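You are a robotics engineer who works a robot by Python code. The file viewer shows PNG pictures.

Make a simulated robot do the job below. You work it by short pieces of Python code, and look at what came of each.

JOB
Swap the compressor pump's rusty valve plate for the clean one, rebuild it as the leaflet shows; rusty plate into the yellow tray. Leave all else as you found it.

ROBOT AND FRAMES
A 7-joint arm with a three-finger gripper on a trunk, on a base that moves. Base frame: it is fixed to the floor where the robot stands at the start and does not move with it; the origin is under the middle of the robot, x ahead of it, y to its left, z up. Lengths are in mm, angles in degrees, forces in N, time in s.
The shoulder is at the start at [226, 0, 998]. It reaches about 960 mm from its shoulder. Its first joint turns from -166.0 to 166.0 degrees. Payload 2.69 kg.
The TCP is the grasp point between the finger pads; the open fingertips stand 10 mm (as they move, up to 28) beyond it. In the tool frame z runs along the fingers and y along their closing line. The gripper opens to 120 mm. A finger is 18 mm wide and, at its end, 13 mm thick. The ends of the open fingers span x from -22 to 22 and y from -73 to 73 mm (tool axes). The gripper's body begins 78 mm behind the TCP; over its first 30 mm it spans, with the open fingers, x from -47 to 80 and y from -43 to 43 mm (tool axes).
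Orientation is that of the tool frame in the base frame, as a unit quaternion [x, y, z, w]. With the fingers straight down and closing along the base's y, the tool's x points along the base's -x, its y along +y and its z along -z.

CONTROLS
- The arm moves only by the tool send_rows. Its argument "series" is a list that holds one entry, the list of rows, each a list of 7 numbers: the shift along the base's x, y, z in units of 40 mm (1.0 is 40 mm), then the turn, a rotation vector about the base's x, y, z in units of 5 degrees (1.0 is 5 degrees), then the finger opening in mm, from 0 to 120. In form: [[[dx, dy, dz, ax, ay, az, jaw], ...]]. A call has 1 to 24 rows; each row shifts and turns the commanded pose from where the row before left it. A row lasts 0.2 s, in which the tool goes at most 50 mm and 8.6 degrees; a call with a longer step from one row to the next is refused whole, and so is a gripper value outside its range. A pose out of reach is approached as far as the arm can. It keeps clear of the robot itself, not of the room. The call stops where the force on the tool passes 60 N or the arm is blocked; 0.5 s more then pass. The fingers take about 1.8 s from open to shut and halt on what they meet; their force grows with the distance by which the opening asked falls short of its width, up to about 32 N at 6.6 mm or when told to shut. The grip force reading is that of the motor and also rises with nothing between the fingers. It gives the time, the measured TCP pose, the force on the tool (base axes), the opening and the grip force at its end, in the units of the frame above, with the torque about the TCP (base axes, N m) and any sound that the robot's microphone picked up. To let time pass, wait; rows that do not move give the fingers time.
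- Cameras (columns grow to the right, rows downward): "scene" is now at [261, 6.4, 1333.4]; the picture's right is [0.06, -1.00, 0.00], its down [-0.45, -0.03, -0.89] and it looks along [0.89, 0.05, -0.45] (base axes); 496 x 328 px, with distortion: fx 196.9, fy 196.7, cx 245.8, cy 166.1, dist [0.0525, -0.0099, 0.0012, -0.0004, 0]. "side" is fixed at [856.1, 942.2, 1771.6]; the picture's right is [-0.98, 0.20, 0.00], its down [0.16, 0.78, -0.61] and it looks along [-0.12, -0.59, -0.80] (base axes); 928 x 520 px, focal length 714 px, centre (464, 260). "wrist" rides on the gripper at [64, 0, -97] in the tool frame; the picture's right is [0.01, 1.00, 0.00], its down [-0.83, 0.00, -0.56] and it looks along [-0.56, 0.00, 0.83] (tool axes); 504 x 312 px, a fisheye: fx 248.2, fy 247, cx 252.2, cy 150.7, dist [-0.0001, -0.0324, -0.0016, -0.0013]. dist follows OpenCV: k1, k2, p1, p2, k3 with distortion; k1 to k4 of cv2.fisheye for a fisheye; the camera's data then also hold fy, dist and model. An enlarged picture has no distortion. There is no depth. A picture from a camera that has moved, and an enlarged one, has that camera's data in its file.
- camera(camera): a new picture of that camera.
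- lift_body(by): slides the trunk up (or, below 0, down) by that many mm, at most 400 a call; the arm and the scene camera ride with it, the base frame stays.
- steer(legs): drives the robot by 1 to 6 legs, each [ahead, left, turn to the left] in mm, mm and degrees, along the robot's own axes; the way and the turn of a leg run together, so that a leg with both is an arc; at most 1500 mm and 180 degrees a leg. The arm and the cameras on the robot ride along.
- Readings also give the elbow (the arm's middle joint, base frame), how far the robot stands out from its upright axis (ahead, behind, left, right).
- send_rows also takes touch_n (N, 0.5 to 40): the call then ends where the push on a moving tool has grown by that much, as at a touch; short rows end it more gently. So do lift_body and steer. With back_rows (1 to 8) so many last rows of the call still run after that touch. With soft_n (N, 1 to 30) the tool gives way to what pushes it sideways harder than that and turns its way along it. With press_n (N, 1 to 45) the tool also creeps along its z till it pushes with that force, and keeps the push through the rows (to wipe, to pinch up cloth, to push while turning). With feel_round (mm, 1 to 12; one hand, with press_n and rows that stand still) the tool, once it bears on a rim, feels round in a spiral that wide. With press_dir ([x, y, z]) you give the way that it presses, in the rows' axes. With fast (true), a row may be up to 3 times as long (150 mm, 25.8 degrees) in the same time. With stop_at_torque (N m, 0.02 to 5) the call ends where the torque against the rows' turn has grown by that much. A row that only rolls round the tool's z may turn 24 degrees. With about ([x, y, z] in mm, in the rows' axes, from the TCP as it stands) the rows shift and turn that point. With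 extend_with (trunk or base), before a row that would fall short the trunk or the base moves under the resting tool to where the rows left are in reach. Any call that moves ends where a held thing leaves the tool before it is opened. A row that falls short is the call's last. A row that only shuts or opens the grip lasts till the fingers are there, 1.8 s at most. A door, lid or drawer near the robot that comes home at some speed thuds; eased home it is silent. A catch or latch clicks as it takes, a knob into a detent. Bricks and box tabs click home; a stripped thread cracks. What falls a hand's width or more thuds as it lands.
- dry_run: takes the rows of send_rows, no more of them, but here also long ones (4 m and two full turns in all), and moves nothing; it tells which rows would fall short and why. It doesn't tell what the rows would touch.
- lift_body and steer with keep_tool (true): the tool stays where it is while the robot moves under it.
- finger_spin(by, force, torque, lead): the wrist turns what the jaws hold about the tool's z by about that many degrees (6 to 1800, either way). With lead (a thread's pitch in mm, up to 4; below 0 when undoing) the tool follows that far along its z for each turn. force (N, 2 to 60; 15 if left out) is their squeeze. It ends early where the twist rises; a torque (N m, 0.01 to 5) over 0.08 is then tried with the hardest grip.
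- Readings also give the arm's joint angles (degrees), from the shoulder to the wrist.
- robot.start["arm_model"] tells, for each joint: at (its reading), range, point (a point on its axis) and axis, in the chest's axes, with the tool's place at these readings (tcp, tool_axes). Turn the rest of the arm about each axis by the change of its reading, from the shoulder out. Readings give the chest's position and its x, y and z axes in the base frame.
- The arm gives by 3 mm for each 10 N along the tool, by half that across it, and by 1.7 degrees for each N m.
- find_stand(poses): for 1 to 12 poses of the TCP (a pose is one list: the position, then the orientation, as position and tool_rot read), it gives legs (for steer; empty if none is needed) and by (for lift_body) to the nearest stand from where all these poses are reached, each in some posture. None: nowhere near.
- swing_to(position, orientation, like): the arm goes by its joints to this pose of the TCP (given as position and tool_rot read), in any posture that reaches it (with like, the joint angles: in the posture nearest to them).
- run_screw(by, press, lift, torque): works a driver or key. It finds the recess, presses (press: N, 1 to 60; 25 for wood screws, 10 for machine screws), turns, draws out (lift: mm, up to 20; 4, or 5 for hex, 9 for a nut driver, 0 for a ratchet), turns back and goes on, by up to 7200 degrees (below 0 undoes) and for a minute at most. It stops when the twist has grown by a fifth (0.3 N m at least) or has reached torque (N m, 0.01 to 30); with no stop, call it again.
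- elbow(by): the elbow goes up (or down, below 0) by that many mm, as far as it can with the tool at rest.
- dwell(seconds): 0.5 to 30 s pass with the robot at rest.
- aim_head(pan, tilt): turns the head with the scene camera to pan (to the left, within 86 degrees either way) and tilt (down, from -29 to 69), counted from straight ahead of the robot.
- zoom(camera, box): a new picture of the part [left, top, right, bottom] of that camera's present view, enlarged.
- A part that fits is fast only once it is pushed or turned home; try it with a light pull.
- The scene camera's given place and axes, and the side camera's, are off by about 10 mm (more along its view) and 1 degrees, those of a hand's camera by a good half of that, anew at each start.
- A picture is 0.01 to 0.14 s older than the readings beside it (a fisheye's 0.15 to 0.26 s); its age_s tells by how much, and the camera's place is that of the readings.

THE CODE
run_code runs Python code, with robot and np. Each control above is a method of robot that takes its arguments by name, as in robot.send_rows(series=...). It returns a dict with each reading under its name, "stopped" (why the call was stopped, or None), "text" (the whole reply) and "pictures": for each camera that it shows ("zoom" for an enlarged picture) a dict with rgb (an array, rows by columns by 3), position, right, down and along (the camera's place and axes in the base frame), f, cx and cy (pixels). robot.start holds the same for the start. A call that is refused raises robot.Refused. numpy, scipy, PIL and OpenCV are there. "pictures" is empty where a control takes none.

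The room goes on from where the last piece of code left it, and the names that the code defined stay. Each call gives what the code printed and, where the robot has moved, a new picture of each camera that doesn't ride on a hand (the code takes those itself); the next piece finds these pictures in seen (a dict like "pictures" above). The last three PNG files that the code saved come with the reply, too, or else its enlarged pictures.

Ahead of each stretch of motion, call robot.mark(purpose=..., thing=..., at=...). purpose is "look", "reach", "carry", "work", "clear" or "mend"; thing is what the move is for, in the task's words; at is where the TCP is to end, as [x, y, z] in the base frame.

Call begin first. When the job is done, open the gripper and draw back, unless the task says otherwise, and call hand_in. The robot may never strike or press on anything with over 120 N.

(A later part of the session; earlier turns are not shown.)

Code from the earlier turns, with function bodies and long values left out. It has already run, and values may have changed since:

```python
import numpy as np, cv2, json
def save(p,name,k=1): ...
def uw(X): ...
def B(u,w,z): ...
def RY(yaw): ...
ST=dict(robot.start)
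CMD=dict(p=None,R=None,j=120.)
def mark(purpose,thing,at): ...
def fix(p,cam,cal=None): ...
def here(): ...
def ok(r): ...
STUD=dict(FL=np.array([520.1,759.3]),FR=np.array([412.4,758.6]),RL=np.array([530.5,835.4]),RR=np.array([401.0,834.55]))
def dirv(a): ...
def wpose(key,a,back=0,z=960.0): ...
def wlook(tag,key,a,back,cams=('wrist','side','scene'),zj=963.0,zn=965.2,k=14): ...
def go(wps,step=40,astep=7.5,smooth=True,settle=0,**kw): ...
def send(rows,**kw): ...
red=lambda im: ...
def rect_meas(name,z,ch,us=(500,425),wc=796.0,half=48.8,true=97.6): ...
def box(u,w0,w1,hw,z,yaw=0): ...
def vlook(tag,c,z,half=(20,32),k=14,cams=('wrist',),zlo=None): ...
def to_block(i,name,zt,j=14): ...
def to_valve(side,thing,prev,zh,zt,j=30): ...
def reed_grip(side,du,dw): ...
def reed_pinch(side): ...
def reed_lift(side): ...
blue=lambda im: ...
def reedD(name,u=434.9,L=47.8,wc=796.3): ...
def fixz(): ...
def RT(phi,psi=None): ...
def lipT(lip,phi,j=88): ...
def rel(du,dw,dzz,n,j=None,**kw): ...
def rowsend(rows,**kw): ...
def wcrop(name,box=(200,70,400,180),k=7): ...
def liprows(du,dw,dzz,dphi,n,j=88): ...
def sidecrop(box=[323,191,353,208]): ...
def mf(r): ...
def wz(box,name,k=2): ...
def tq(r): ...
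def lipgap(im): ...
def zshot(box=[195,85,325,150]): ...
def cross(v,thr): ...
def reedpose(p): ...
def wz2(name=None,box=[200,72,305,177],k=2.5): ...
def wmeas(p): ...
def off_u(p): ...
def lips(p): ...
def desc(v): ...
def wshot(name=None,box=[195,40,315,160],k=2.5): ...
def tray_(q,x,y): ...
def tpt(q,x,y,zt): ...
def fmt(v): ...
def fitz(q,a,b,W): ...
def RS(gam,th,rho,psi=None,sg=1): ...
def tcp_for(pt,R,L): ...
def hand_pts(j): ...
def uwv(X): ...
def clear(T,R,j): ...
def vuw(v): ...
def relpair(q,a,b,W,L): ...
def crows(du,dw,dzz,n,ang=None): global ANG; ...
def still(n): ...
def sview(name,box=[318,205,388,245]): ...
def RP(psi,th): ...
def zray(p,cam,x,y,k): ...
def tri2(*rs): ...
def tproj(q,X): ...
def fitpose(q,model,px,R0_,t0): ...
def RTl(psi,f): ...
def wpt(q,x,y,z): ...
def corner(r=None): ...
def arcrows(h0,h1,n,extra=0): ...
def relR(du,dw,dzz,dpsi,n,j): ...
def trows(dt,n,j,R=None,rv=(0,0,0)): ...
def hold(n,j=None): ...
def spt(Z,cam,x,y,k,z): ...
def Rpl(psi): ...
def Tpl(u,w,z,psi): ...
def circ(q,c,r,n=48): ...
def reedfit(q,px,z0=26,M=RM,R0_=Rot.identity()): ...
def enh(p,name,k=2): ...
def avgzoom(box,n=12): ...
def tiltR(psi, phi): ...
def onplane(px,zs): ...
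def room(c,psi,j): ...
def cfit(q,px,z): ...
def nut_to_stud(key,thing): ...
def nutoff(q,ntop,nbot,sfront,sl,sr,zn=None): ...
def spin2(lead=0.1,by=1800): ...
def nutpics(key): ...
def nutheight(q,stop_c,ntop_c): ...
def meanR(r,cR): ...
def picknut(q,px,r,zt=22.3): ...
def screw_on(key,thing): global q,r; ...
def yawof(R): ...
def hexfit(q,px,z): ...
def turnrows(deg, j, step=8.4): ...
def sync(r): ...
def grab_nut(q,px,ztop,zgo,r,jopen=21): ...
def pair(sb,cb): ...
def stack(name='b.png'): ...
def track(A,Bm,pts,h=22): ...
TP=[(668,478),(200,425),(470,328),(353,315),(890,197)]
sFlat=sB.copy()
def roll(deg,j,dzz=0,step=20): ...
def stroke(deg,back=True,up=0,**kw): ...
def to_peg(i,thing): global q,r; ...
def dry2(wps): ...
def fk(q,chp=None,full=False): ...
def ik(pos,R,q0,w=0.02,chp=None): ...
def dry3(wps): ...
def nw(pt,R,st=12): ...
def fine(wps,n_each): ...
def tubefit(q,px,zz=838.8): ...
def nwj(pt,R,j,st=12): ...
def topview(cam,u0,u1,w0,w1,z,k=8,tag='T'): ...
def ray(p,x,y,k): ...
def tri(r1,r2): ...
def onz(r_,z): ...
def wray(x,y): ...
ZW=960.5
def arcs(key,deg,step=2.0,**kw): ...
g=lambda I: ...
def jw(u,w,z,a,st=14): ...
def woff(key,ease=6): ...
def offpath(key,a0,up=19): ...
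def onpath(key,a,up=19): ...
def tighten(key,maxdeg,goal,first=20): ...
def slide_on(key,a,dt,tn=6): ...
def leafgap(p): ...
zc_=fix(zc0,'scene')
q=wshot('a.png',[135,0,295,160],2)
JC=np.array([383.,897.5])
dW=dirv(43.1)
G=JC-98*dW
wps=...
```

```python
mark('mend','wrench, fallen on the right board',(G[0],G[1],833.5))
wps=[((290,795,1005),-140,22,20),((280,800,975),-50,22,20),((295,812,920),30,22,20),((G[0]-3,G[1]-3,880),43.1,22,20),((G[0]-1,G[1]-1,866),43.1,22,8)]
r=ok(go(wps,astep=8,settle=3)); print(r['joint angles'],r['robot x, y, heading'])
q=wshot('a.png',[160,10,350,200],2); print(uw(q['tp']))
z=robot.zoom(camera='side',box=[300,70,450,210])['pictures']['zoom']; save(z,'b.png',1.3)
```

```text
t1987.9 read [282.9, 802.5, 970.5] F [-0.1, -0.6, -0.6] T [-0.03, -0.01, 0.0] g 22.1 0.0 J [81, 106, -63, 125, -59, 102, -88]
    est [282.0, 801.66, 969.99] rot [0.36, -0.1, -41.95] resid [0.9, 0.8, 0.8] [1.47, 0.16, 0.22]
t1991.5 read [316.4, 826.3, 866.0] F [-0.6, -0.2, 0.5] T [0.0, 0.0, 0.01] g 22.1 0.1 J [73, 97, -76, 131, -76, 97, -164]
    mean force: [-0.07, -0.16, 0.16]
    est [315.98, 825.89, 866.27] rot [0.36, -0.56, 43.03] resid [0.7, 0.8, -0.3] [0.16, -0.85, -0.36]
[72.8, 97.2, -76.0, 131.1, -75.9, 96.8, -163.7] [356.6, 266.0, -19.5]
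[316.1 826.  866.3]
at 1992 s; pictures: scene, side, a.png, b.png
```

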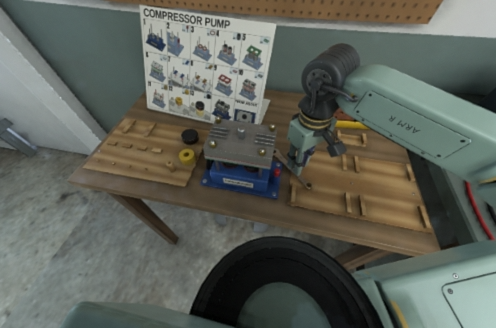

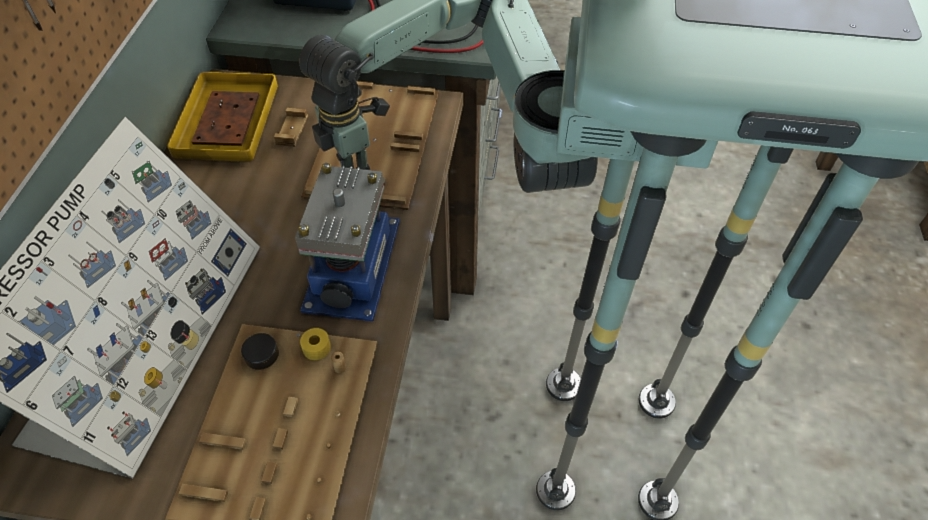

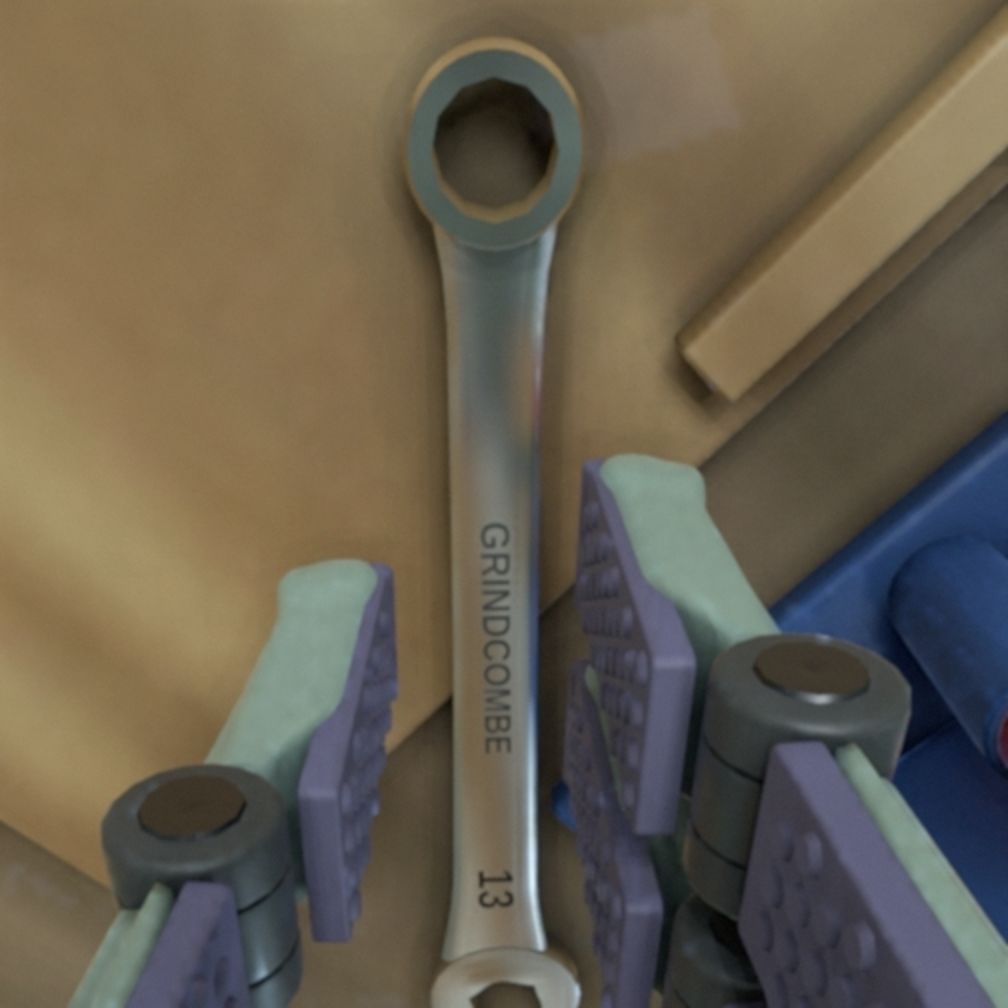

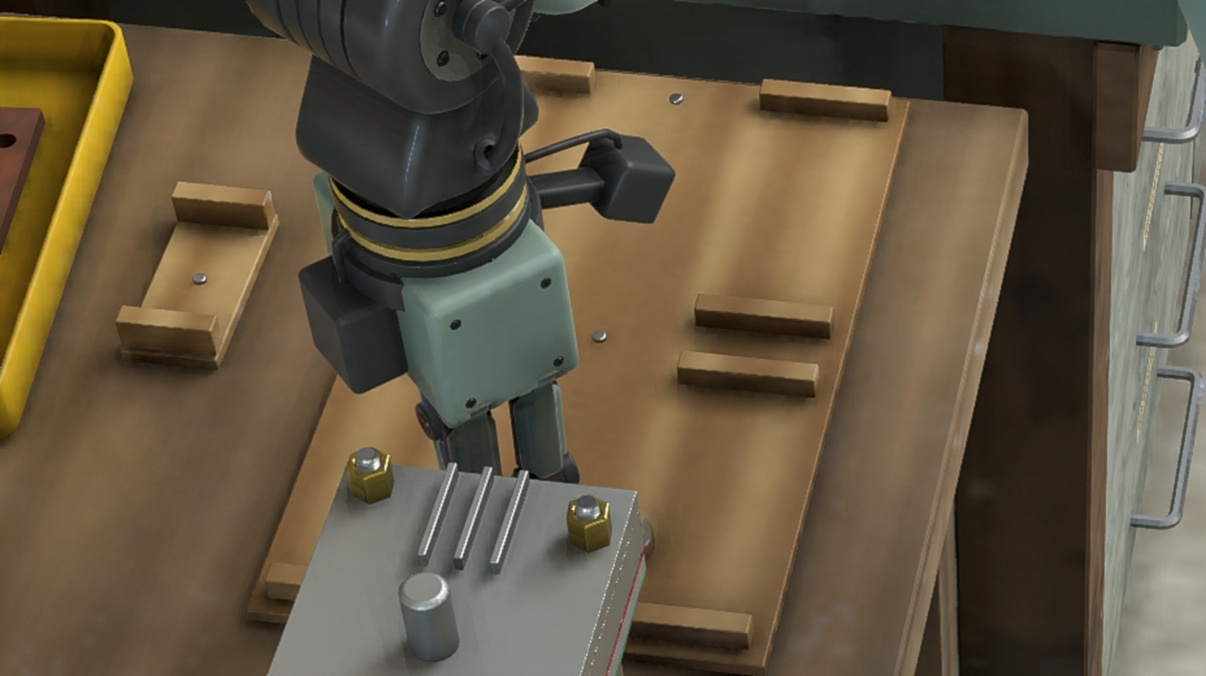

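```python
A1=(wpt(q,446,330,810.5)+wpt(q,546,330,810.5))/2; A2=(wpt(q,453,800,805.5)+wpt(q,538,800,805.5))/2; rc=wpt(q,495,148,815)
dd=(A2-A1)[:2]; dd/=np.linalg.norm(dd); psw=np.degrees(np.arctan2(dd[0],dd[1])); print(A1.round(1),A2.round(1),rc.round(1),psw)
G=A1[:2]+dd*((rc[:2]-A1[:2])@dd+56)+(here()-uw(q['tp']))[:2]; print(G)
r=ok(go([((G[0],G[1],843),psw,22,12)],smooth=False))
r=go([((G[0],G[1],831),psw,22,2)],smooth=False,touch_n=3)
r=send(rel(0,0,0.3,1,22)+hold(3,0)); print(here())
q=wshot('a.png',[160,10,350,200],2)
```

```text
[296.3 803.2 810.5] [350.4 860.3 805.5] [281.7 788.1 815. ] 43.469925272781865
[320.2 828.5]
t1992.3 read [319.7, 828.0, 841.2] F [-1.2, -0.1, -0.1] T [0.01, -0.0, -0.03] g 22.1 0.1 J [72, 95, -79, 132, -79, 95, -164]
    est [320.08, 828.24, 842.68] rot [0.04, -0.17, 43.44] resid [-0.2, -0.5, -0.7] [-0.1, -0.65, -0.12]
t1994.2 read [320.2, 827.9, 833.8] F [0.1, 0.1, 1.6] T [0.03, 0.01, 0.04] g 22.1 0.1 J [73, 95, -80, 132, -80, 94, -164]
    stopped in row 6: the force on the tool changed by as much as was asked; the commanded pose now lies on the row's line, as far along as the tool got
    est [319.84, 828.18, 833.45] rot [0.04, -0.14, 43.45] resid [-0.9, -0.7, 2.4] [-0.06, -0.66, -0.11]
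t1995.4 read [320.3, 828.4, 833.8] F [0.2, 0.3, 0.1] T [0.01, -0.04, 0.02] g 13.5 31.1 J [73, 95, -80, 132, -80, 94, -164]
    mean force: [0.16, -0.17, 0.01]
    est [319.84, 828.18, 833.75] rot [0.04, -0.14, 43.45] resid [-0.3, -0.3, 0.3] [0.05, -0.49, 0.4]
[319.8 828.2 833.7]
at 1995 s; pictures: scene, side, a.png
```

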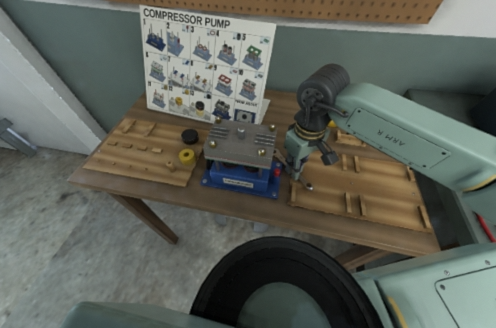

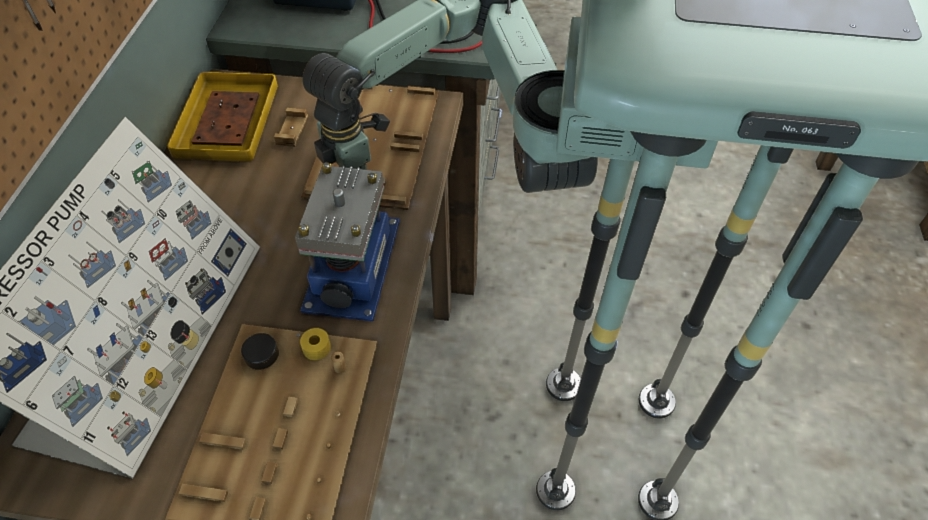

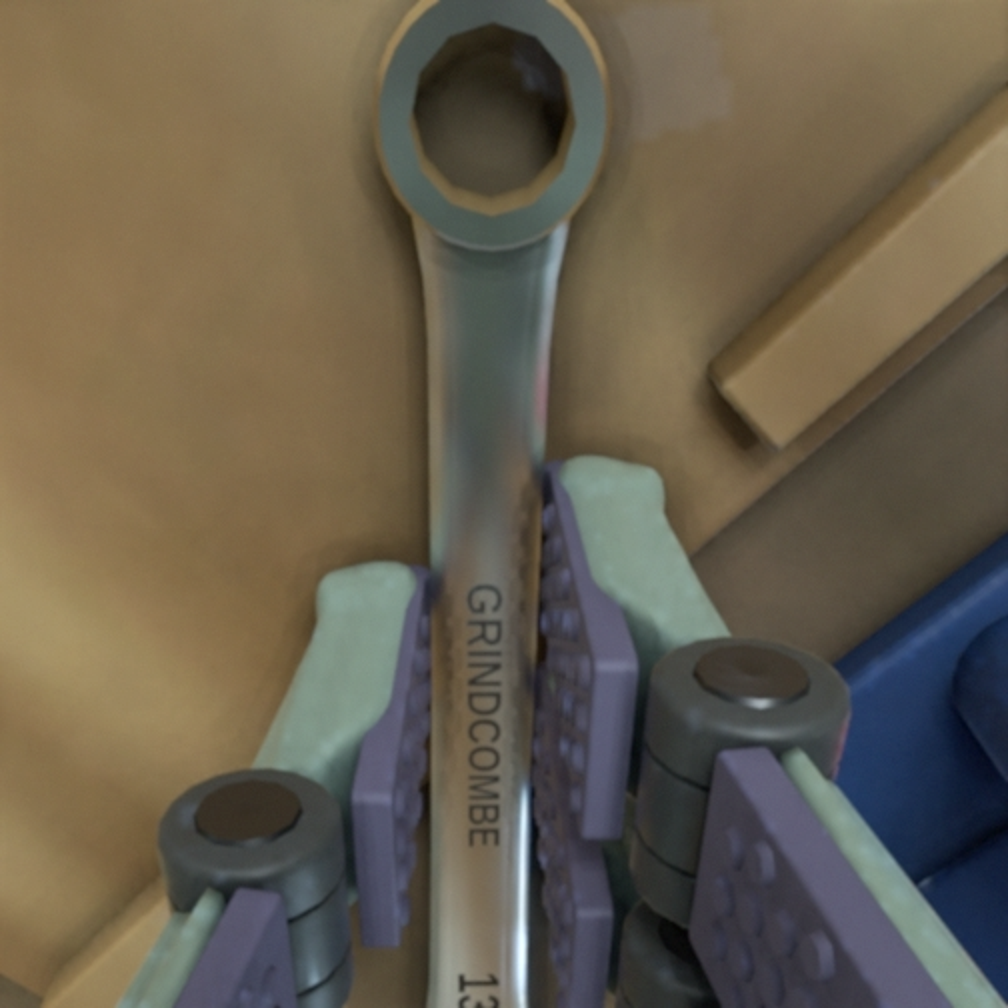

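```python
b2=(wpt(q,712,372,813)+wpt(q,779,447,813))/2+(here()-uw(q['tp']))*[1,1,0]; print(b2.round(1))
h=here(); mark('mend','wrench, laid on two blocks for a deep grip',(b2[0],812,842))
r=ok(go([((h[0],h[1],h[2]+3),None,0,1.5),((h[0],h[1],h[2]+19),None,0,6),((b2[0],812,853),tiltR(0,-2.3),0,8)],astep=5,settle=3))
q=wshot('a.png',[150,10,360,260],2)
zc0=robot.zoom(camera='scene',box=[268,132,328,212])['pictures']['zoom']; save(zc0,'b.png',2.5); zc_=fix(zc0,'scene')
print(vuw(CMD['R'].apply([1,0,0])).round(3))
```

```text
[319.2 788.3 813. ]
t1999.3 read [320.2, 813.0, 854.5] F [-0.0, -0.7, -1.1] T [0.02, -0.01, -0.02] g 13.5 32.0 J [76, 100, -78, 135, -76, 91, -120]
    mean force: [0.06, -0.37, -0.92]
    est [319.48, 812.29, 853.59] rot [-2.17, -0.05, 0.02] resid [0.7, 0.7, 1.0] [0.7, -0.26, 0.1]
[-0. -1. -0.]
at 1999 s; pictures: scene, side, a.png, b.png
```

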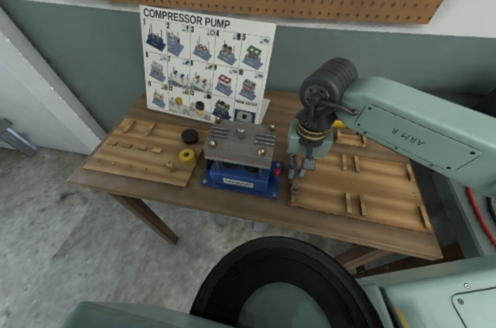

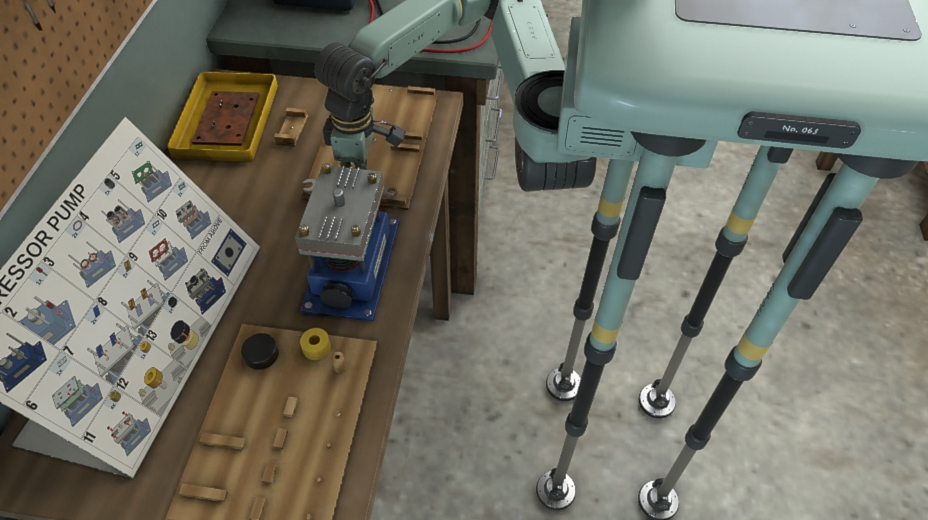

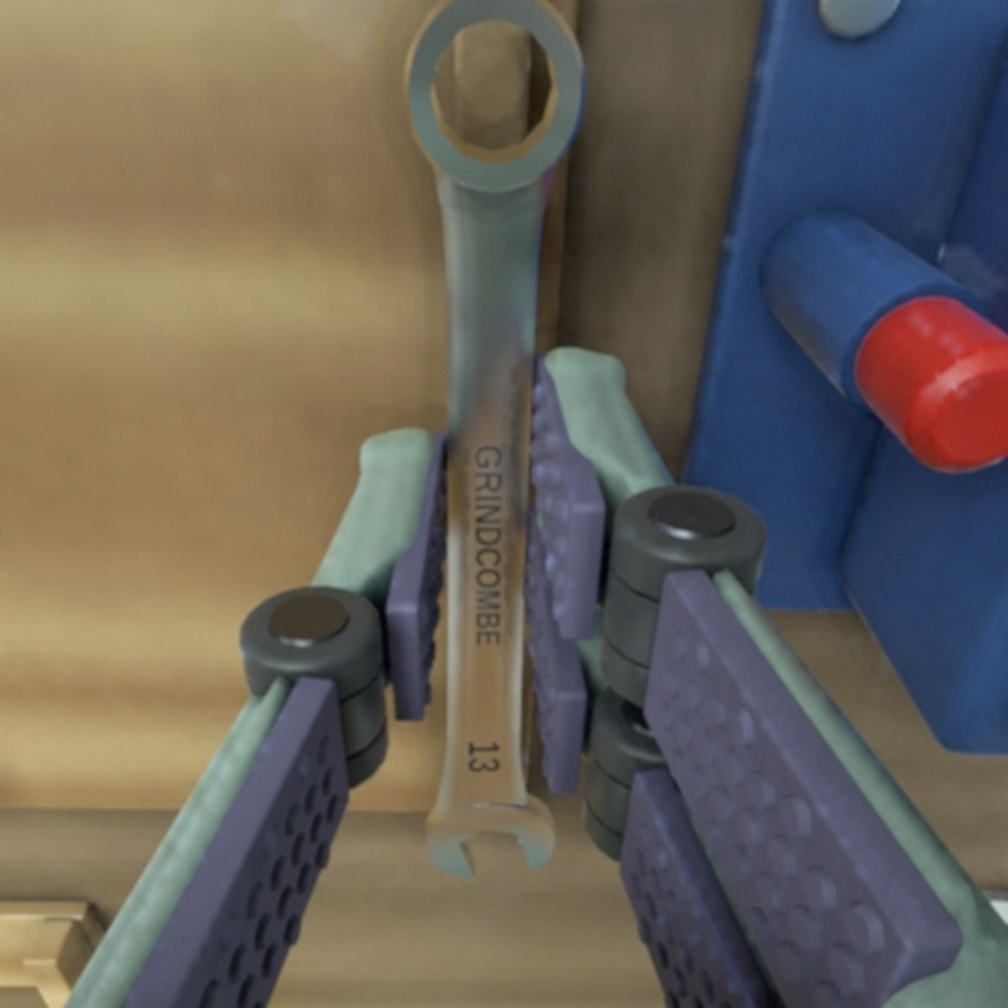

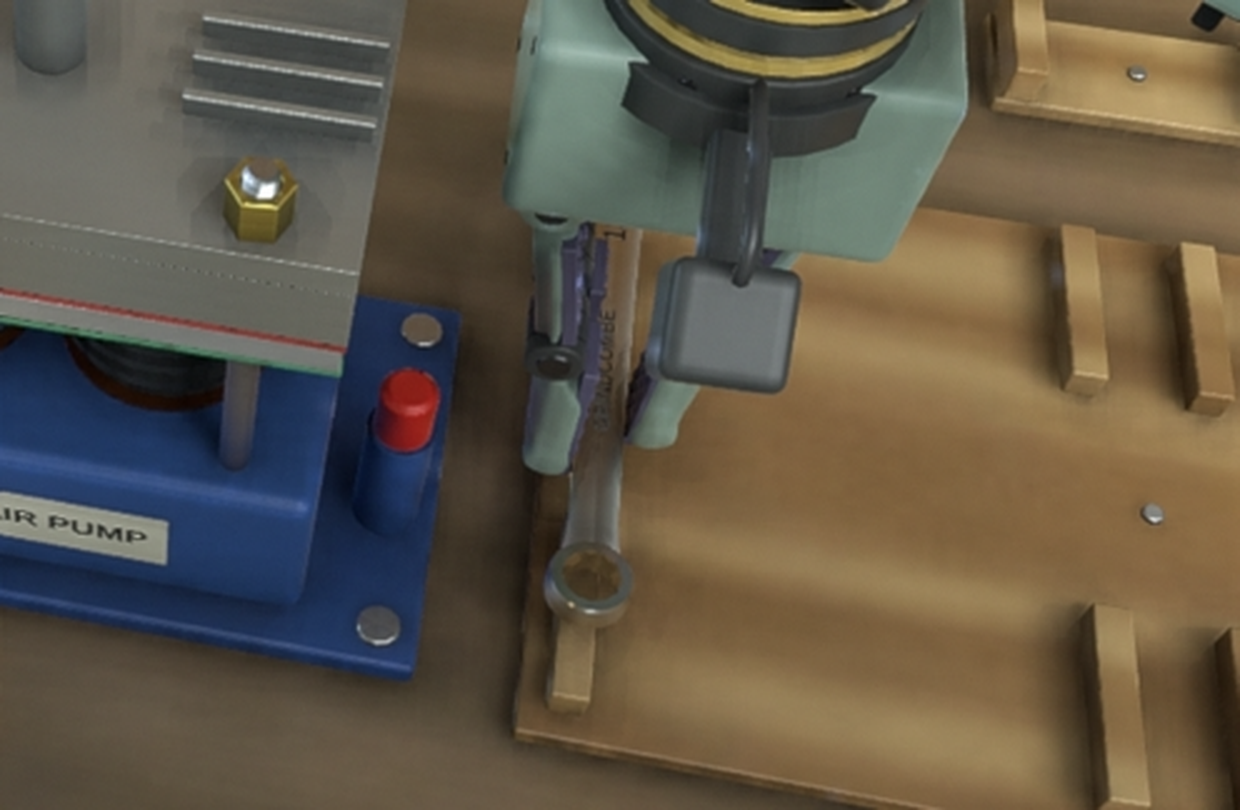

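```python
print(wpt(q,490,834,831).round(1),wpt(q,494,85,832).round(1),wpt(q,493,90,813).round(1))
r=send(rel(0,0,-6,1,0)+rel(0,0,-9,5,0),touch_n=3); print(here())
r=send(hold(1,22)+hold(2,22)); q=wshot('a.png',[150,10,360,260],2)
```

```text
[320.6 897.1 831. ] [319.7 756.9 832. ] [319.8 759.1 813. ]
t2000.9 read [321.2, 812.8, 844.8] F [0.5, -0.2, 0.6] T [0.0, 0.01, -0.04] g 13.5 31.9 J [76, 99, -79, 136, -78, 90, -120]
    stopped in row 5: the force on the tool changed by as much as was asked; the commanded pose now lies on the row's line, as far along as the tool got
    est [319.81, 812.58, 845.64] rot [-2.19, -0.07, 0.06] resid [0.9, 0.8, 7.1] [-0.13, -0.11, 0.26]
[319.8 812.6 845.6]
t2001.9 read [318.4, 812.1, 845.3] F [-0.2, 0.7, -0.3] T [-0.03, 0.02, 0.04] g 21.6 0.0 J [76, 99, -79, 136, -78, 90, -120]
    mean force: [-0.09, -0.08, 0.21]
    est [319.6, 812.46, 845.63] rot [-2.13, -0.09, 0.09] resid [-0.8, -0.4, -0.0] [0.4, -0.16, 0.16]
at 2002 s; pictures: scene, side, a.png
```

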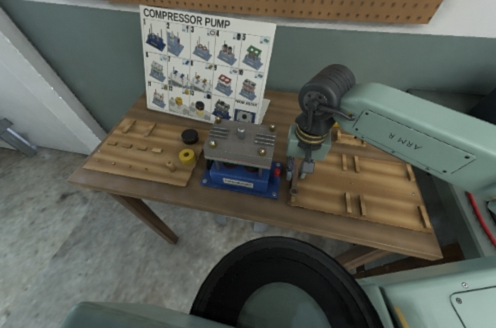

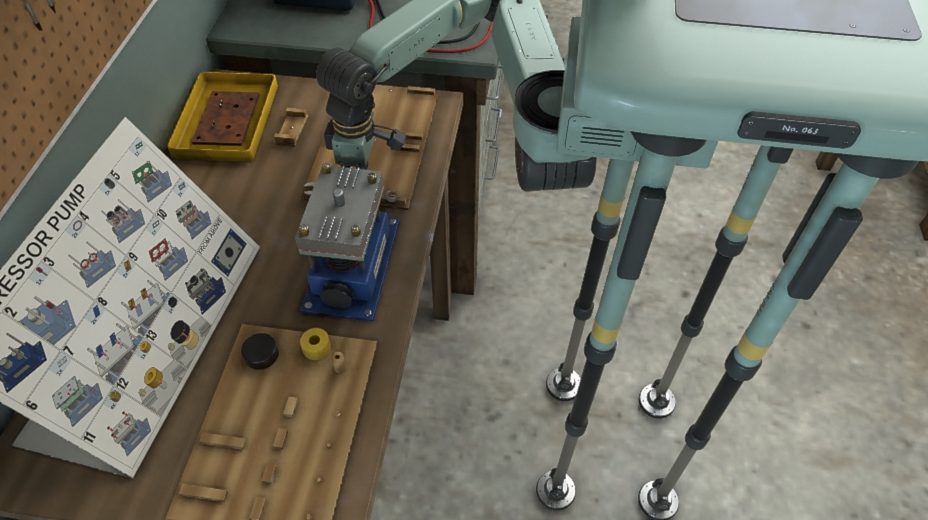

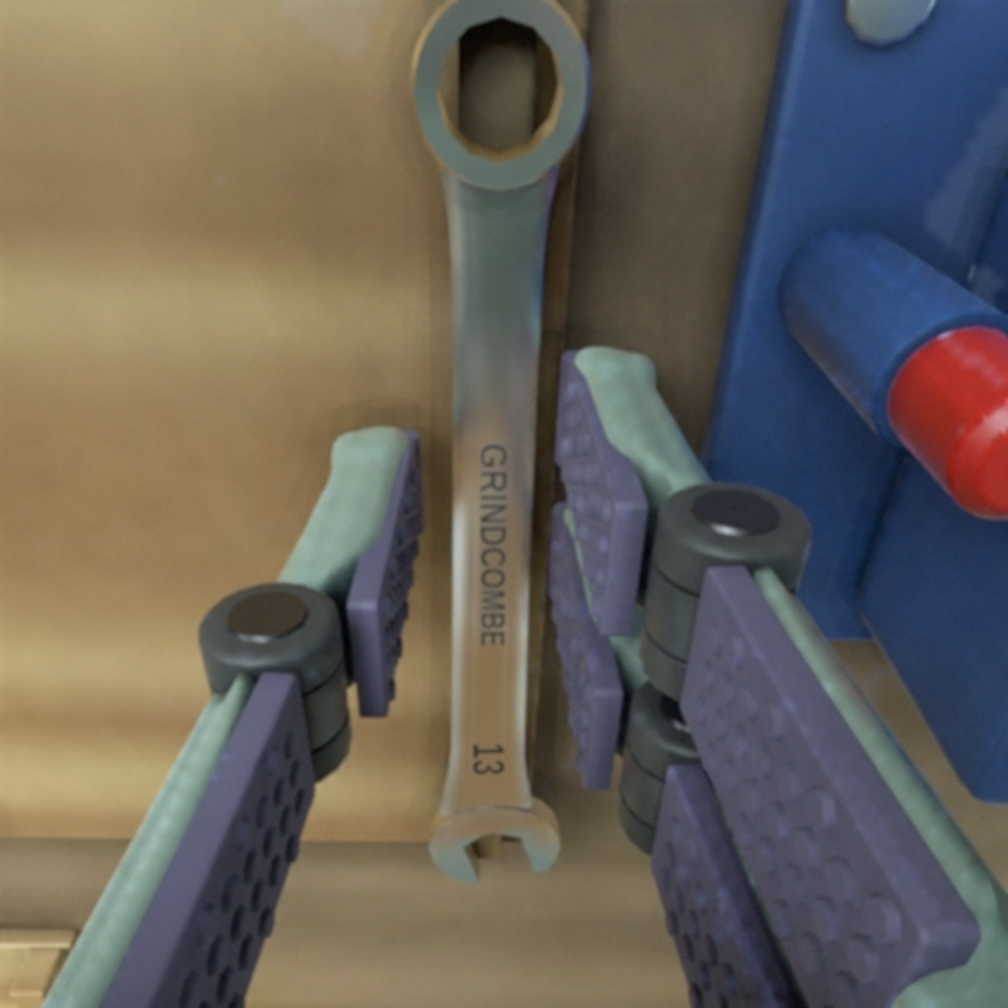

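```python
h=here(); r=ok(go([((h[0]+0.8,826,835.3),0,22,5)],smooth=False,touch_n=5))
r=ok(send(hold(3,0))); h=here()
mark('carry','wrench to the front-right nut, second pass',wpose('FR',38.3,21,ZW)[0])
r=ok(go([((h[0],h[1],h[2]+3),None,0,3),((h[0]-2,h[1]-4,h[2]+24),None,0,8)],smooth=False,settle=2))
q=wshot('a.png',[205,150,305,250],2)
z=robot.zoom(camera='side',box=[285,160,345,200])['pictures']['zoom']; save(z,'b.png',1.3); zs_=fix(z,'side')
```

```text
t2003.6 read [319.2, 825.2, 834.0] F [0.0, -0.5, 0.6] T [0.01, 0.05, -0.01] g 21.6 0.1 J [74, 98, -82, 132, -78, 90, -121]
    stopped in row 4: the force on the tool changed by as much as was asked; the commanded pose now lies on the row's line, as far along as the tool got
    est [320.18, 825.73, 835.0] rot [0.04, -0.01, 0.26] resid [-0.7, -0.7, -0.8] [0.29, -0.1, 0.26]
Traceback (most recent call last):
  File "code429", line 2, in <module>
    h=here(); r=ok(go([((h[0]+0.8,826,835.3),0,22,5)],smooth=False,touch_n=5))
                ~~^^^^^^^^^^^^^^^^^^^^^^^^^^^^^^^^^^^^^^^^^^^^^^^^^^^^^^^^^^^^
  File "code26", line 6, in ok
    if r['stopped']: raise Halt(r['stopped'])
                     ^^^^^^^^^^^^^^^^^^^^^^^^
Halt: stopped in row 4: the force on the tool changed by as much as was asked; the commanded pose now lies on the row's line, as far along as the tool got
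at 2004 s; pictures: scene, side
```

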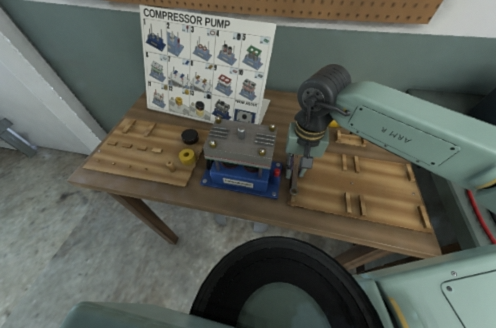

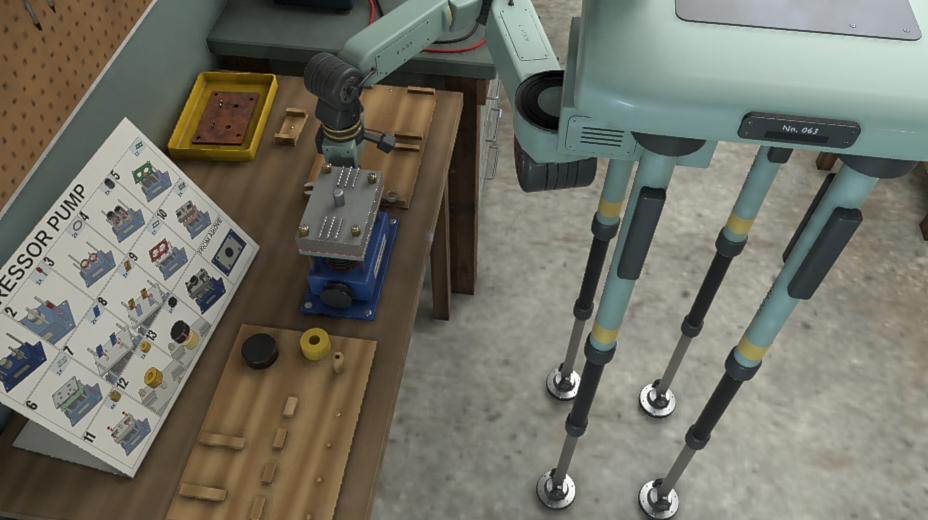

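```python
r=ok(send(rel(0,0,0.4,1,22)+hold(3,0))); h=here()
mark('carry','wrench to the front-right nut, second pass',wpose('FR',38.3,21,ZW)[0])
r=ok(go([((h[0],h[1],h[2]+3),None,0,3),((h[0]-2,h[1]-2,h[2]+24),None,0,8)],smooth=False,settle=2))
q=wshot('a.png',[205,150,305,250],2)
z=robot.zoom(camera='side',box=[285,160,345,200])['pictures']['zoom']; save(z,'b.png',1.3); zs_=fix(z,'side')
```

```text
t2004.9 read [319.2, 825.1, 834.0] F [0.0, -0.2, 0.8] T [0.0, 0.0, 0.01] g 13.0 31.4 J [74, 98, -82, 132, -78, 90, -121]
    mean force: [-0.01, 0.56, -0.12]
    est [320.18, 825.73, 835.4] rot [0.04, -0.01, 0.26] resid [-0.4, -0.4, -0.9] [0.25, -0.08, 0.0]
t2006.2 read [317.5, 824.5, 858.5] F [-0.2, 0.2, -0.6] T [0.02, -0.03, -0.01] g 13.0 31.9 J [74, 100, -78, 132, -75, 92, -122]
    mean force: [-0.25, 0.44, -0.69]
    est [317.8, 823.9, 859.08] rot [0.07, -0.02, 0.25] resid [-1.0, 0.3, -0.6] [0.25, -0.07, -0.04]
at 2006 s; pictures: scene, side, a.png, b.png
```

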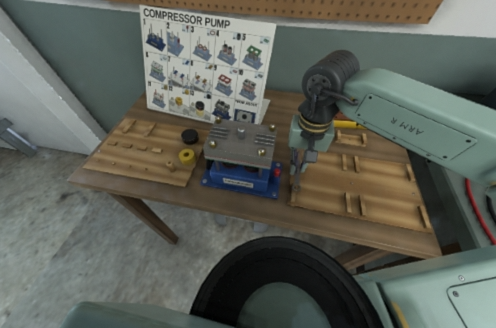

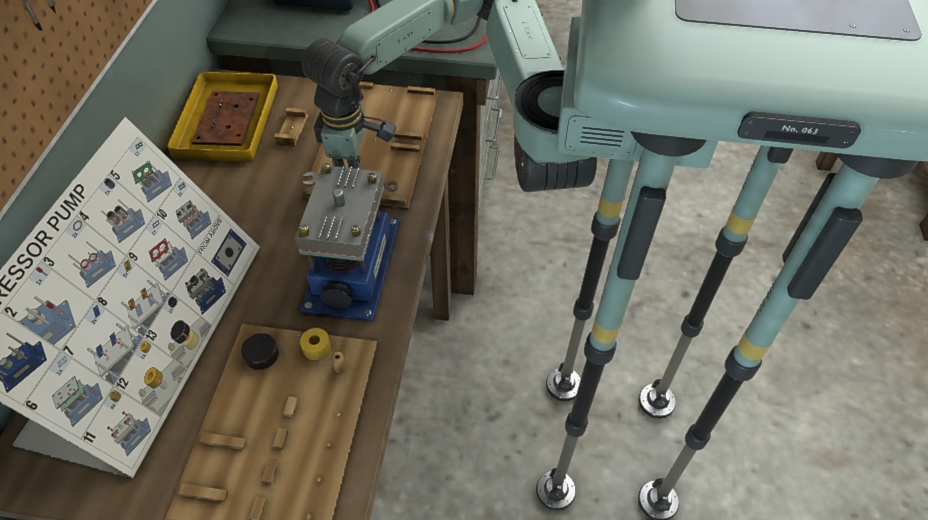

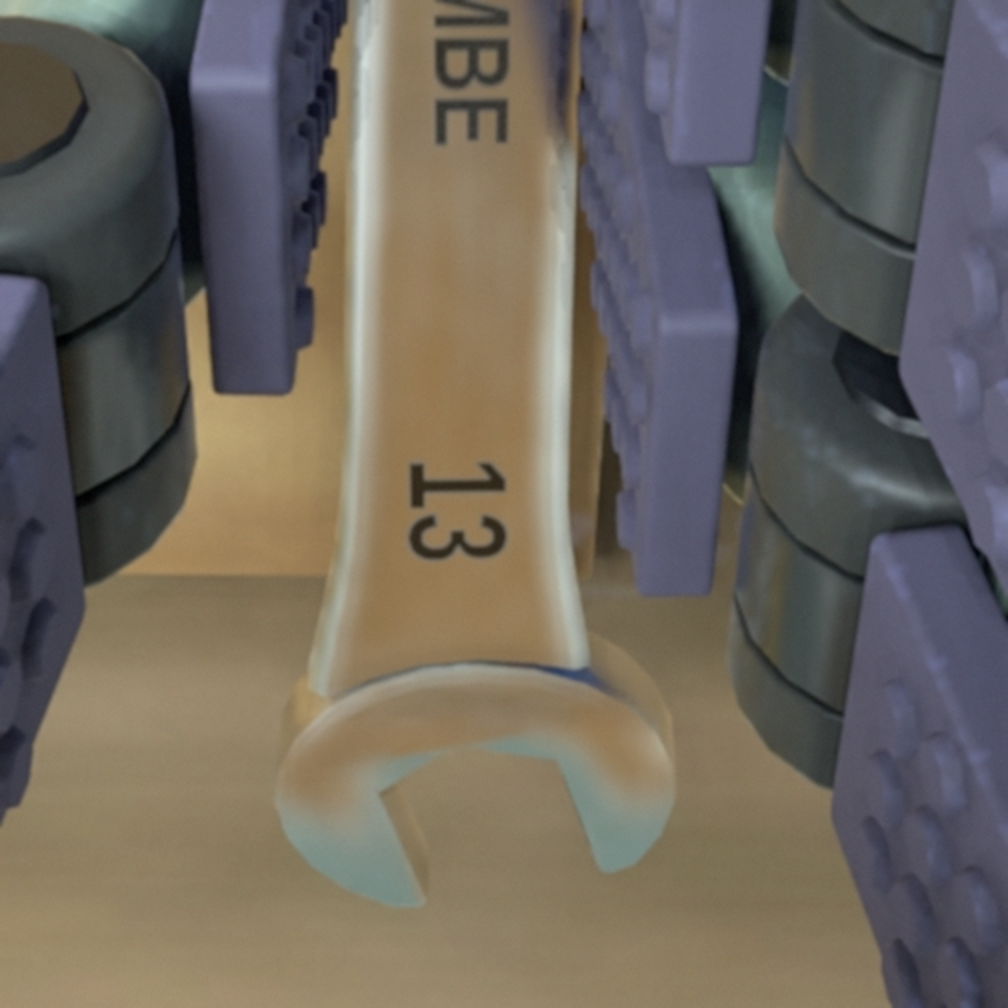

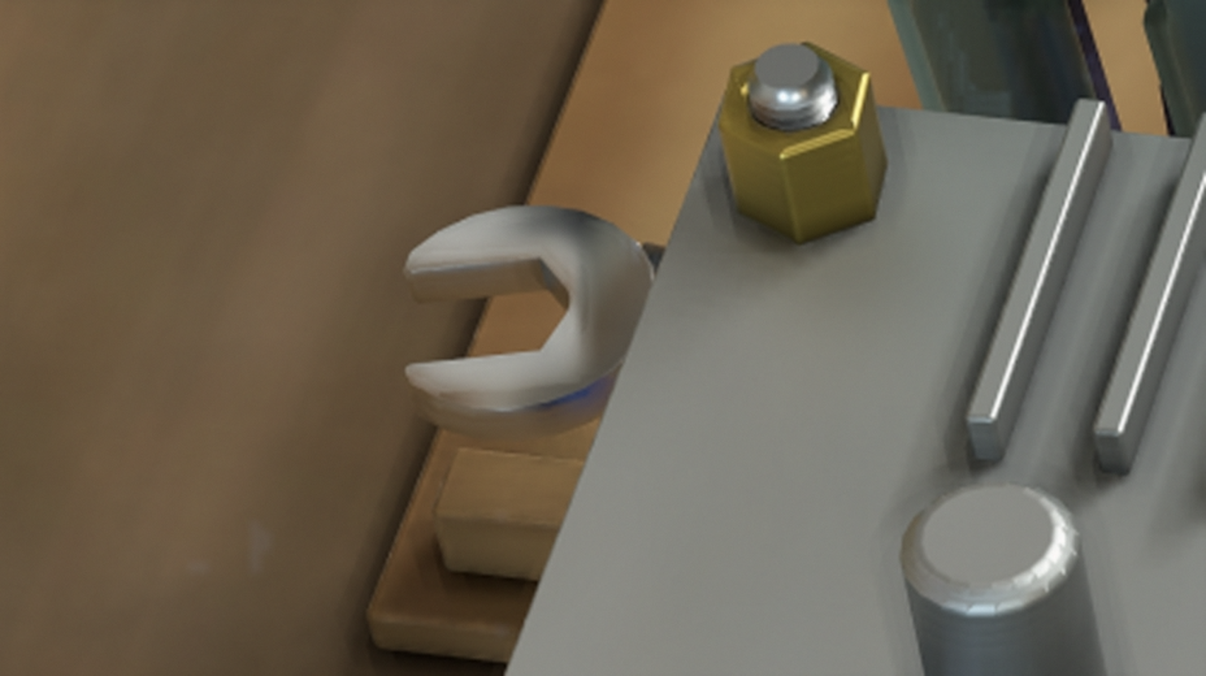

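```python
for zt in (13,14,15):
    L0,L1,R0_,R1=[tpt(q,*p,zt)[:2] for p in [(379,793),(423,904),(557,759),(600,868)]]
    d=(L1-L0)+(R1-R0_); d/=np.linalg.norm(d); n=np.array([-d[1],d[0]])
    wdt=abs((R0_+R1-L0-L1)@n/2); m0=(L0+R0_)/2
    print(zt,'dir',np.degrees(np.arctan2(d[1],-d[0])).round(1),'width',wdt.round(2),'root mid',m0.round(2),'centre',(m0+d*4.2).round(2))
for nm,w_,s_ in [('L0',(379,793),(540,259)),('L1',(423,904),(405,271)),('R0',(557,759),(540,351)),('R1',(600,868),(406,367))]:
    X,e=tri(wray(*w_),ray(zs_,*s_,1.3)); print(nm,X,e,CMD['R'].inv().apply(B(*X)-CMD['p']).round(1))
```

```text
13 dir 14.5 width 13.6 root mid [-76.9   0.3] centre [-81.    1.3]
14 dir 14.5 width 13.72 root mid [-78.2   0.3] centre [-82.3   1.3]
15 dir 14.5 width 13.85 root mid [-79.5   0.3] centre [-83.6   1.4]
L0 [311.3 904.8 842.8] 0.8 [-80.9  -6.8  16.2]
L1 [314.5 918.7 842.4] 0.8 [-94.8  -3.7  16.6]
R0 [324.3 901.3 842.6] 0.7 [-77.4   6.2  16.4]
R1 [328.  914.9 842.1] 0.7 [-91.1   9.8  16.9]
at 2006 s; pictures: none, as the robot has not moved
```

```python
WJ=np.array([-83.3,1.3,18.]); WA=14.6; a=38.3
c2=STUD['FR']-30*dirv(a); c=STUD['FR']-20*dirv(a)
wps=[((312,785,885),2,0,18),((332,682,968),16,0,28),jw(*c2,ZW+4,a,18),jw(*c,ZW,a,6)]
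r=ok(go(wps,astep=6,settle=3)); print(r['grip_width'])
wlook('K','FR',a,20,zj=ZW+3,cams=('wrist','side')); print(track(sFlat,stack()['rgb'],TP))
```

```text
t2009.9 read [366.4, 666.2, 977.7] F [0.6, -0.2, -0.2] T [0.04, -0.01, -0.03] g 13.0 31.2 J [80, 106, -44, 146, -42, 100, -127]
    mean force: [0.22, -0.31, -0.81]
    est [365.84, 666.48, 978.68] rot [0.11, -0.06, 23.5] resid [0.7, -1.0, 0.3] [0.2, -0.16, -0.41]
13.0
picture right = +t = [0.78, -0.62] (u,w); 14 px per mm
[(-0.92, -2.36, 0.97), (-1.03, 0.19, 0.99), (-5.47, -1.44, 0.82), (-5.27, -1.42, 0.85), (0.05, 0.05, 1.0)]
at 2010 s; pictures: scene, side, a.png, b.png
```

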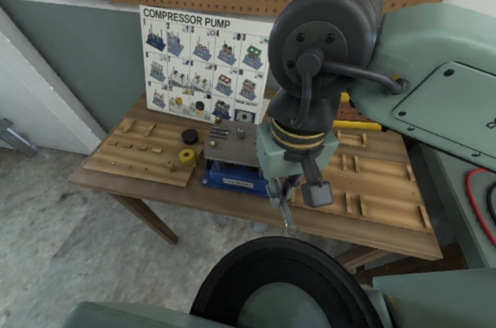

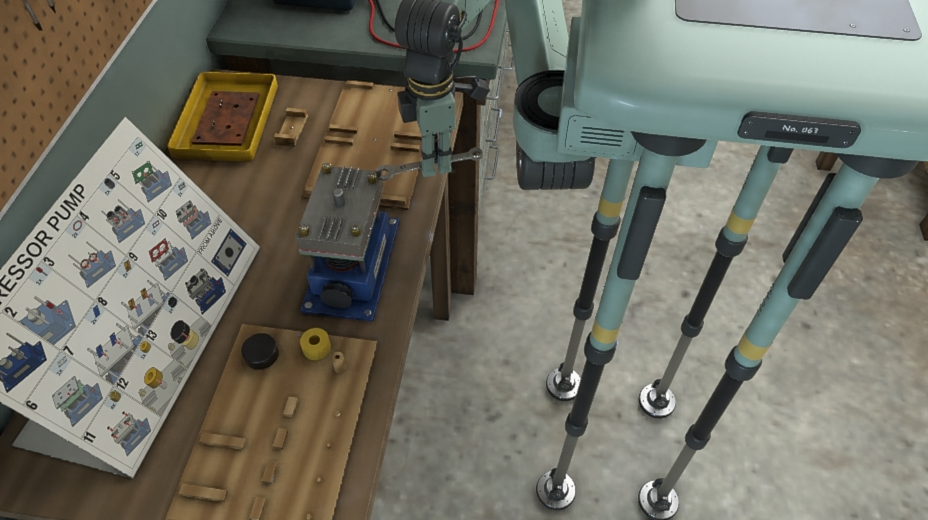

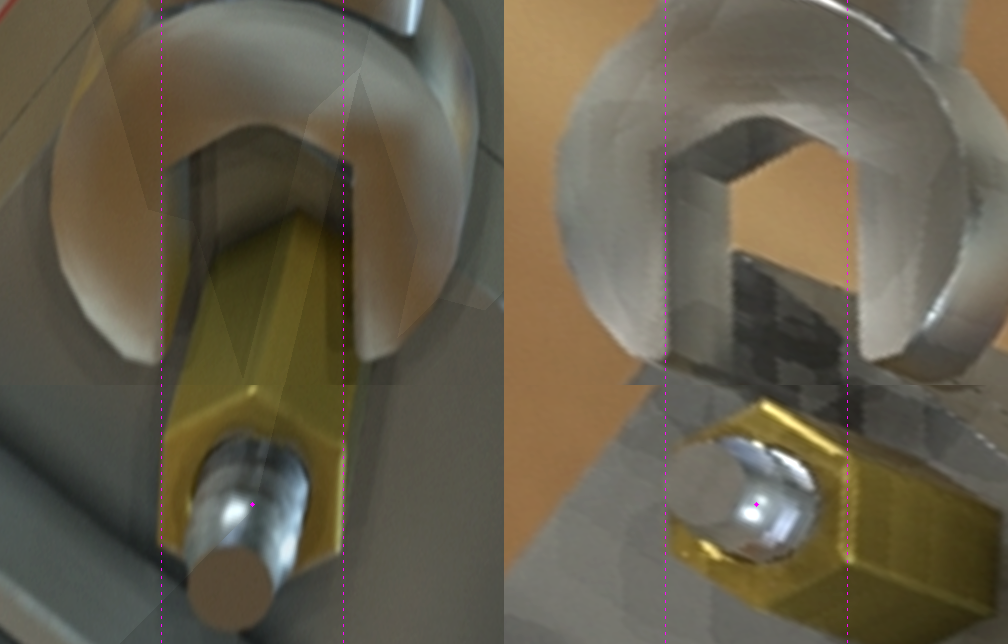

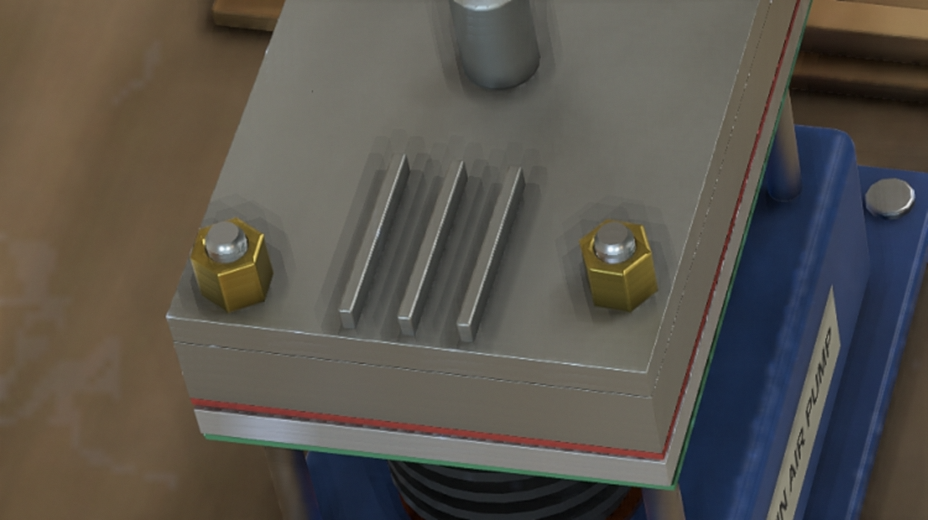

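```python
mark('work','front-right nut, tightened with the wrench',wpose('FR',a-40,0,ZW)[0])
d=dirv(a); t=dirv(a+90); e=-0.4*t+2.5*d
r=send(rel(e[0],e[1],0,1,0)+rel(d[0]*17.9,d[1]*17.9,0,8,0),touch_n=6)
jc=uw(CMD['p']+CMD['R'].apply(WJ)); gap=(STUD['FR']-jc[:2])@d; print('short of the nut by',gap.round(2))
if gap<1.6:
    r,T=arcs('FR',-12,step=2.4); tot=12
    while T<1.0 and tot<70:
        dd=12 if T<0.7 else 6; r,T=arcs('FR',-dd,step=2.4); tot+=dd
else: wlook('K','FR',a,0)
```

```text
t2011.4 read [369.3, 672.0, 978.2] F [-1.1, -1.5, -2.0] T [0.09, -0.08, 0.06] g 13.0 31.8 J [79, 106, -44, 145, -43, 100, -127]
    stopped in row 5: the force on the tool changed by as much as was asked; the commanded pose now lies on the row's line, as far along as the tool got
    est [369.41, 671.62, 979.22] rot [0.11, -0.06, 23.5] resid [-8.8, -11.1, 0.5] [0.15, -0.2, -0.15]
short of the nut by 14.08
picture right = +t = [0.78, -0.62] (u,w); 14 px per mm
at 2011 s; pictures: scene, side, a.png
```

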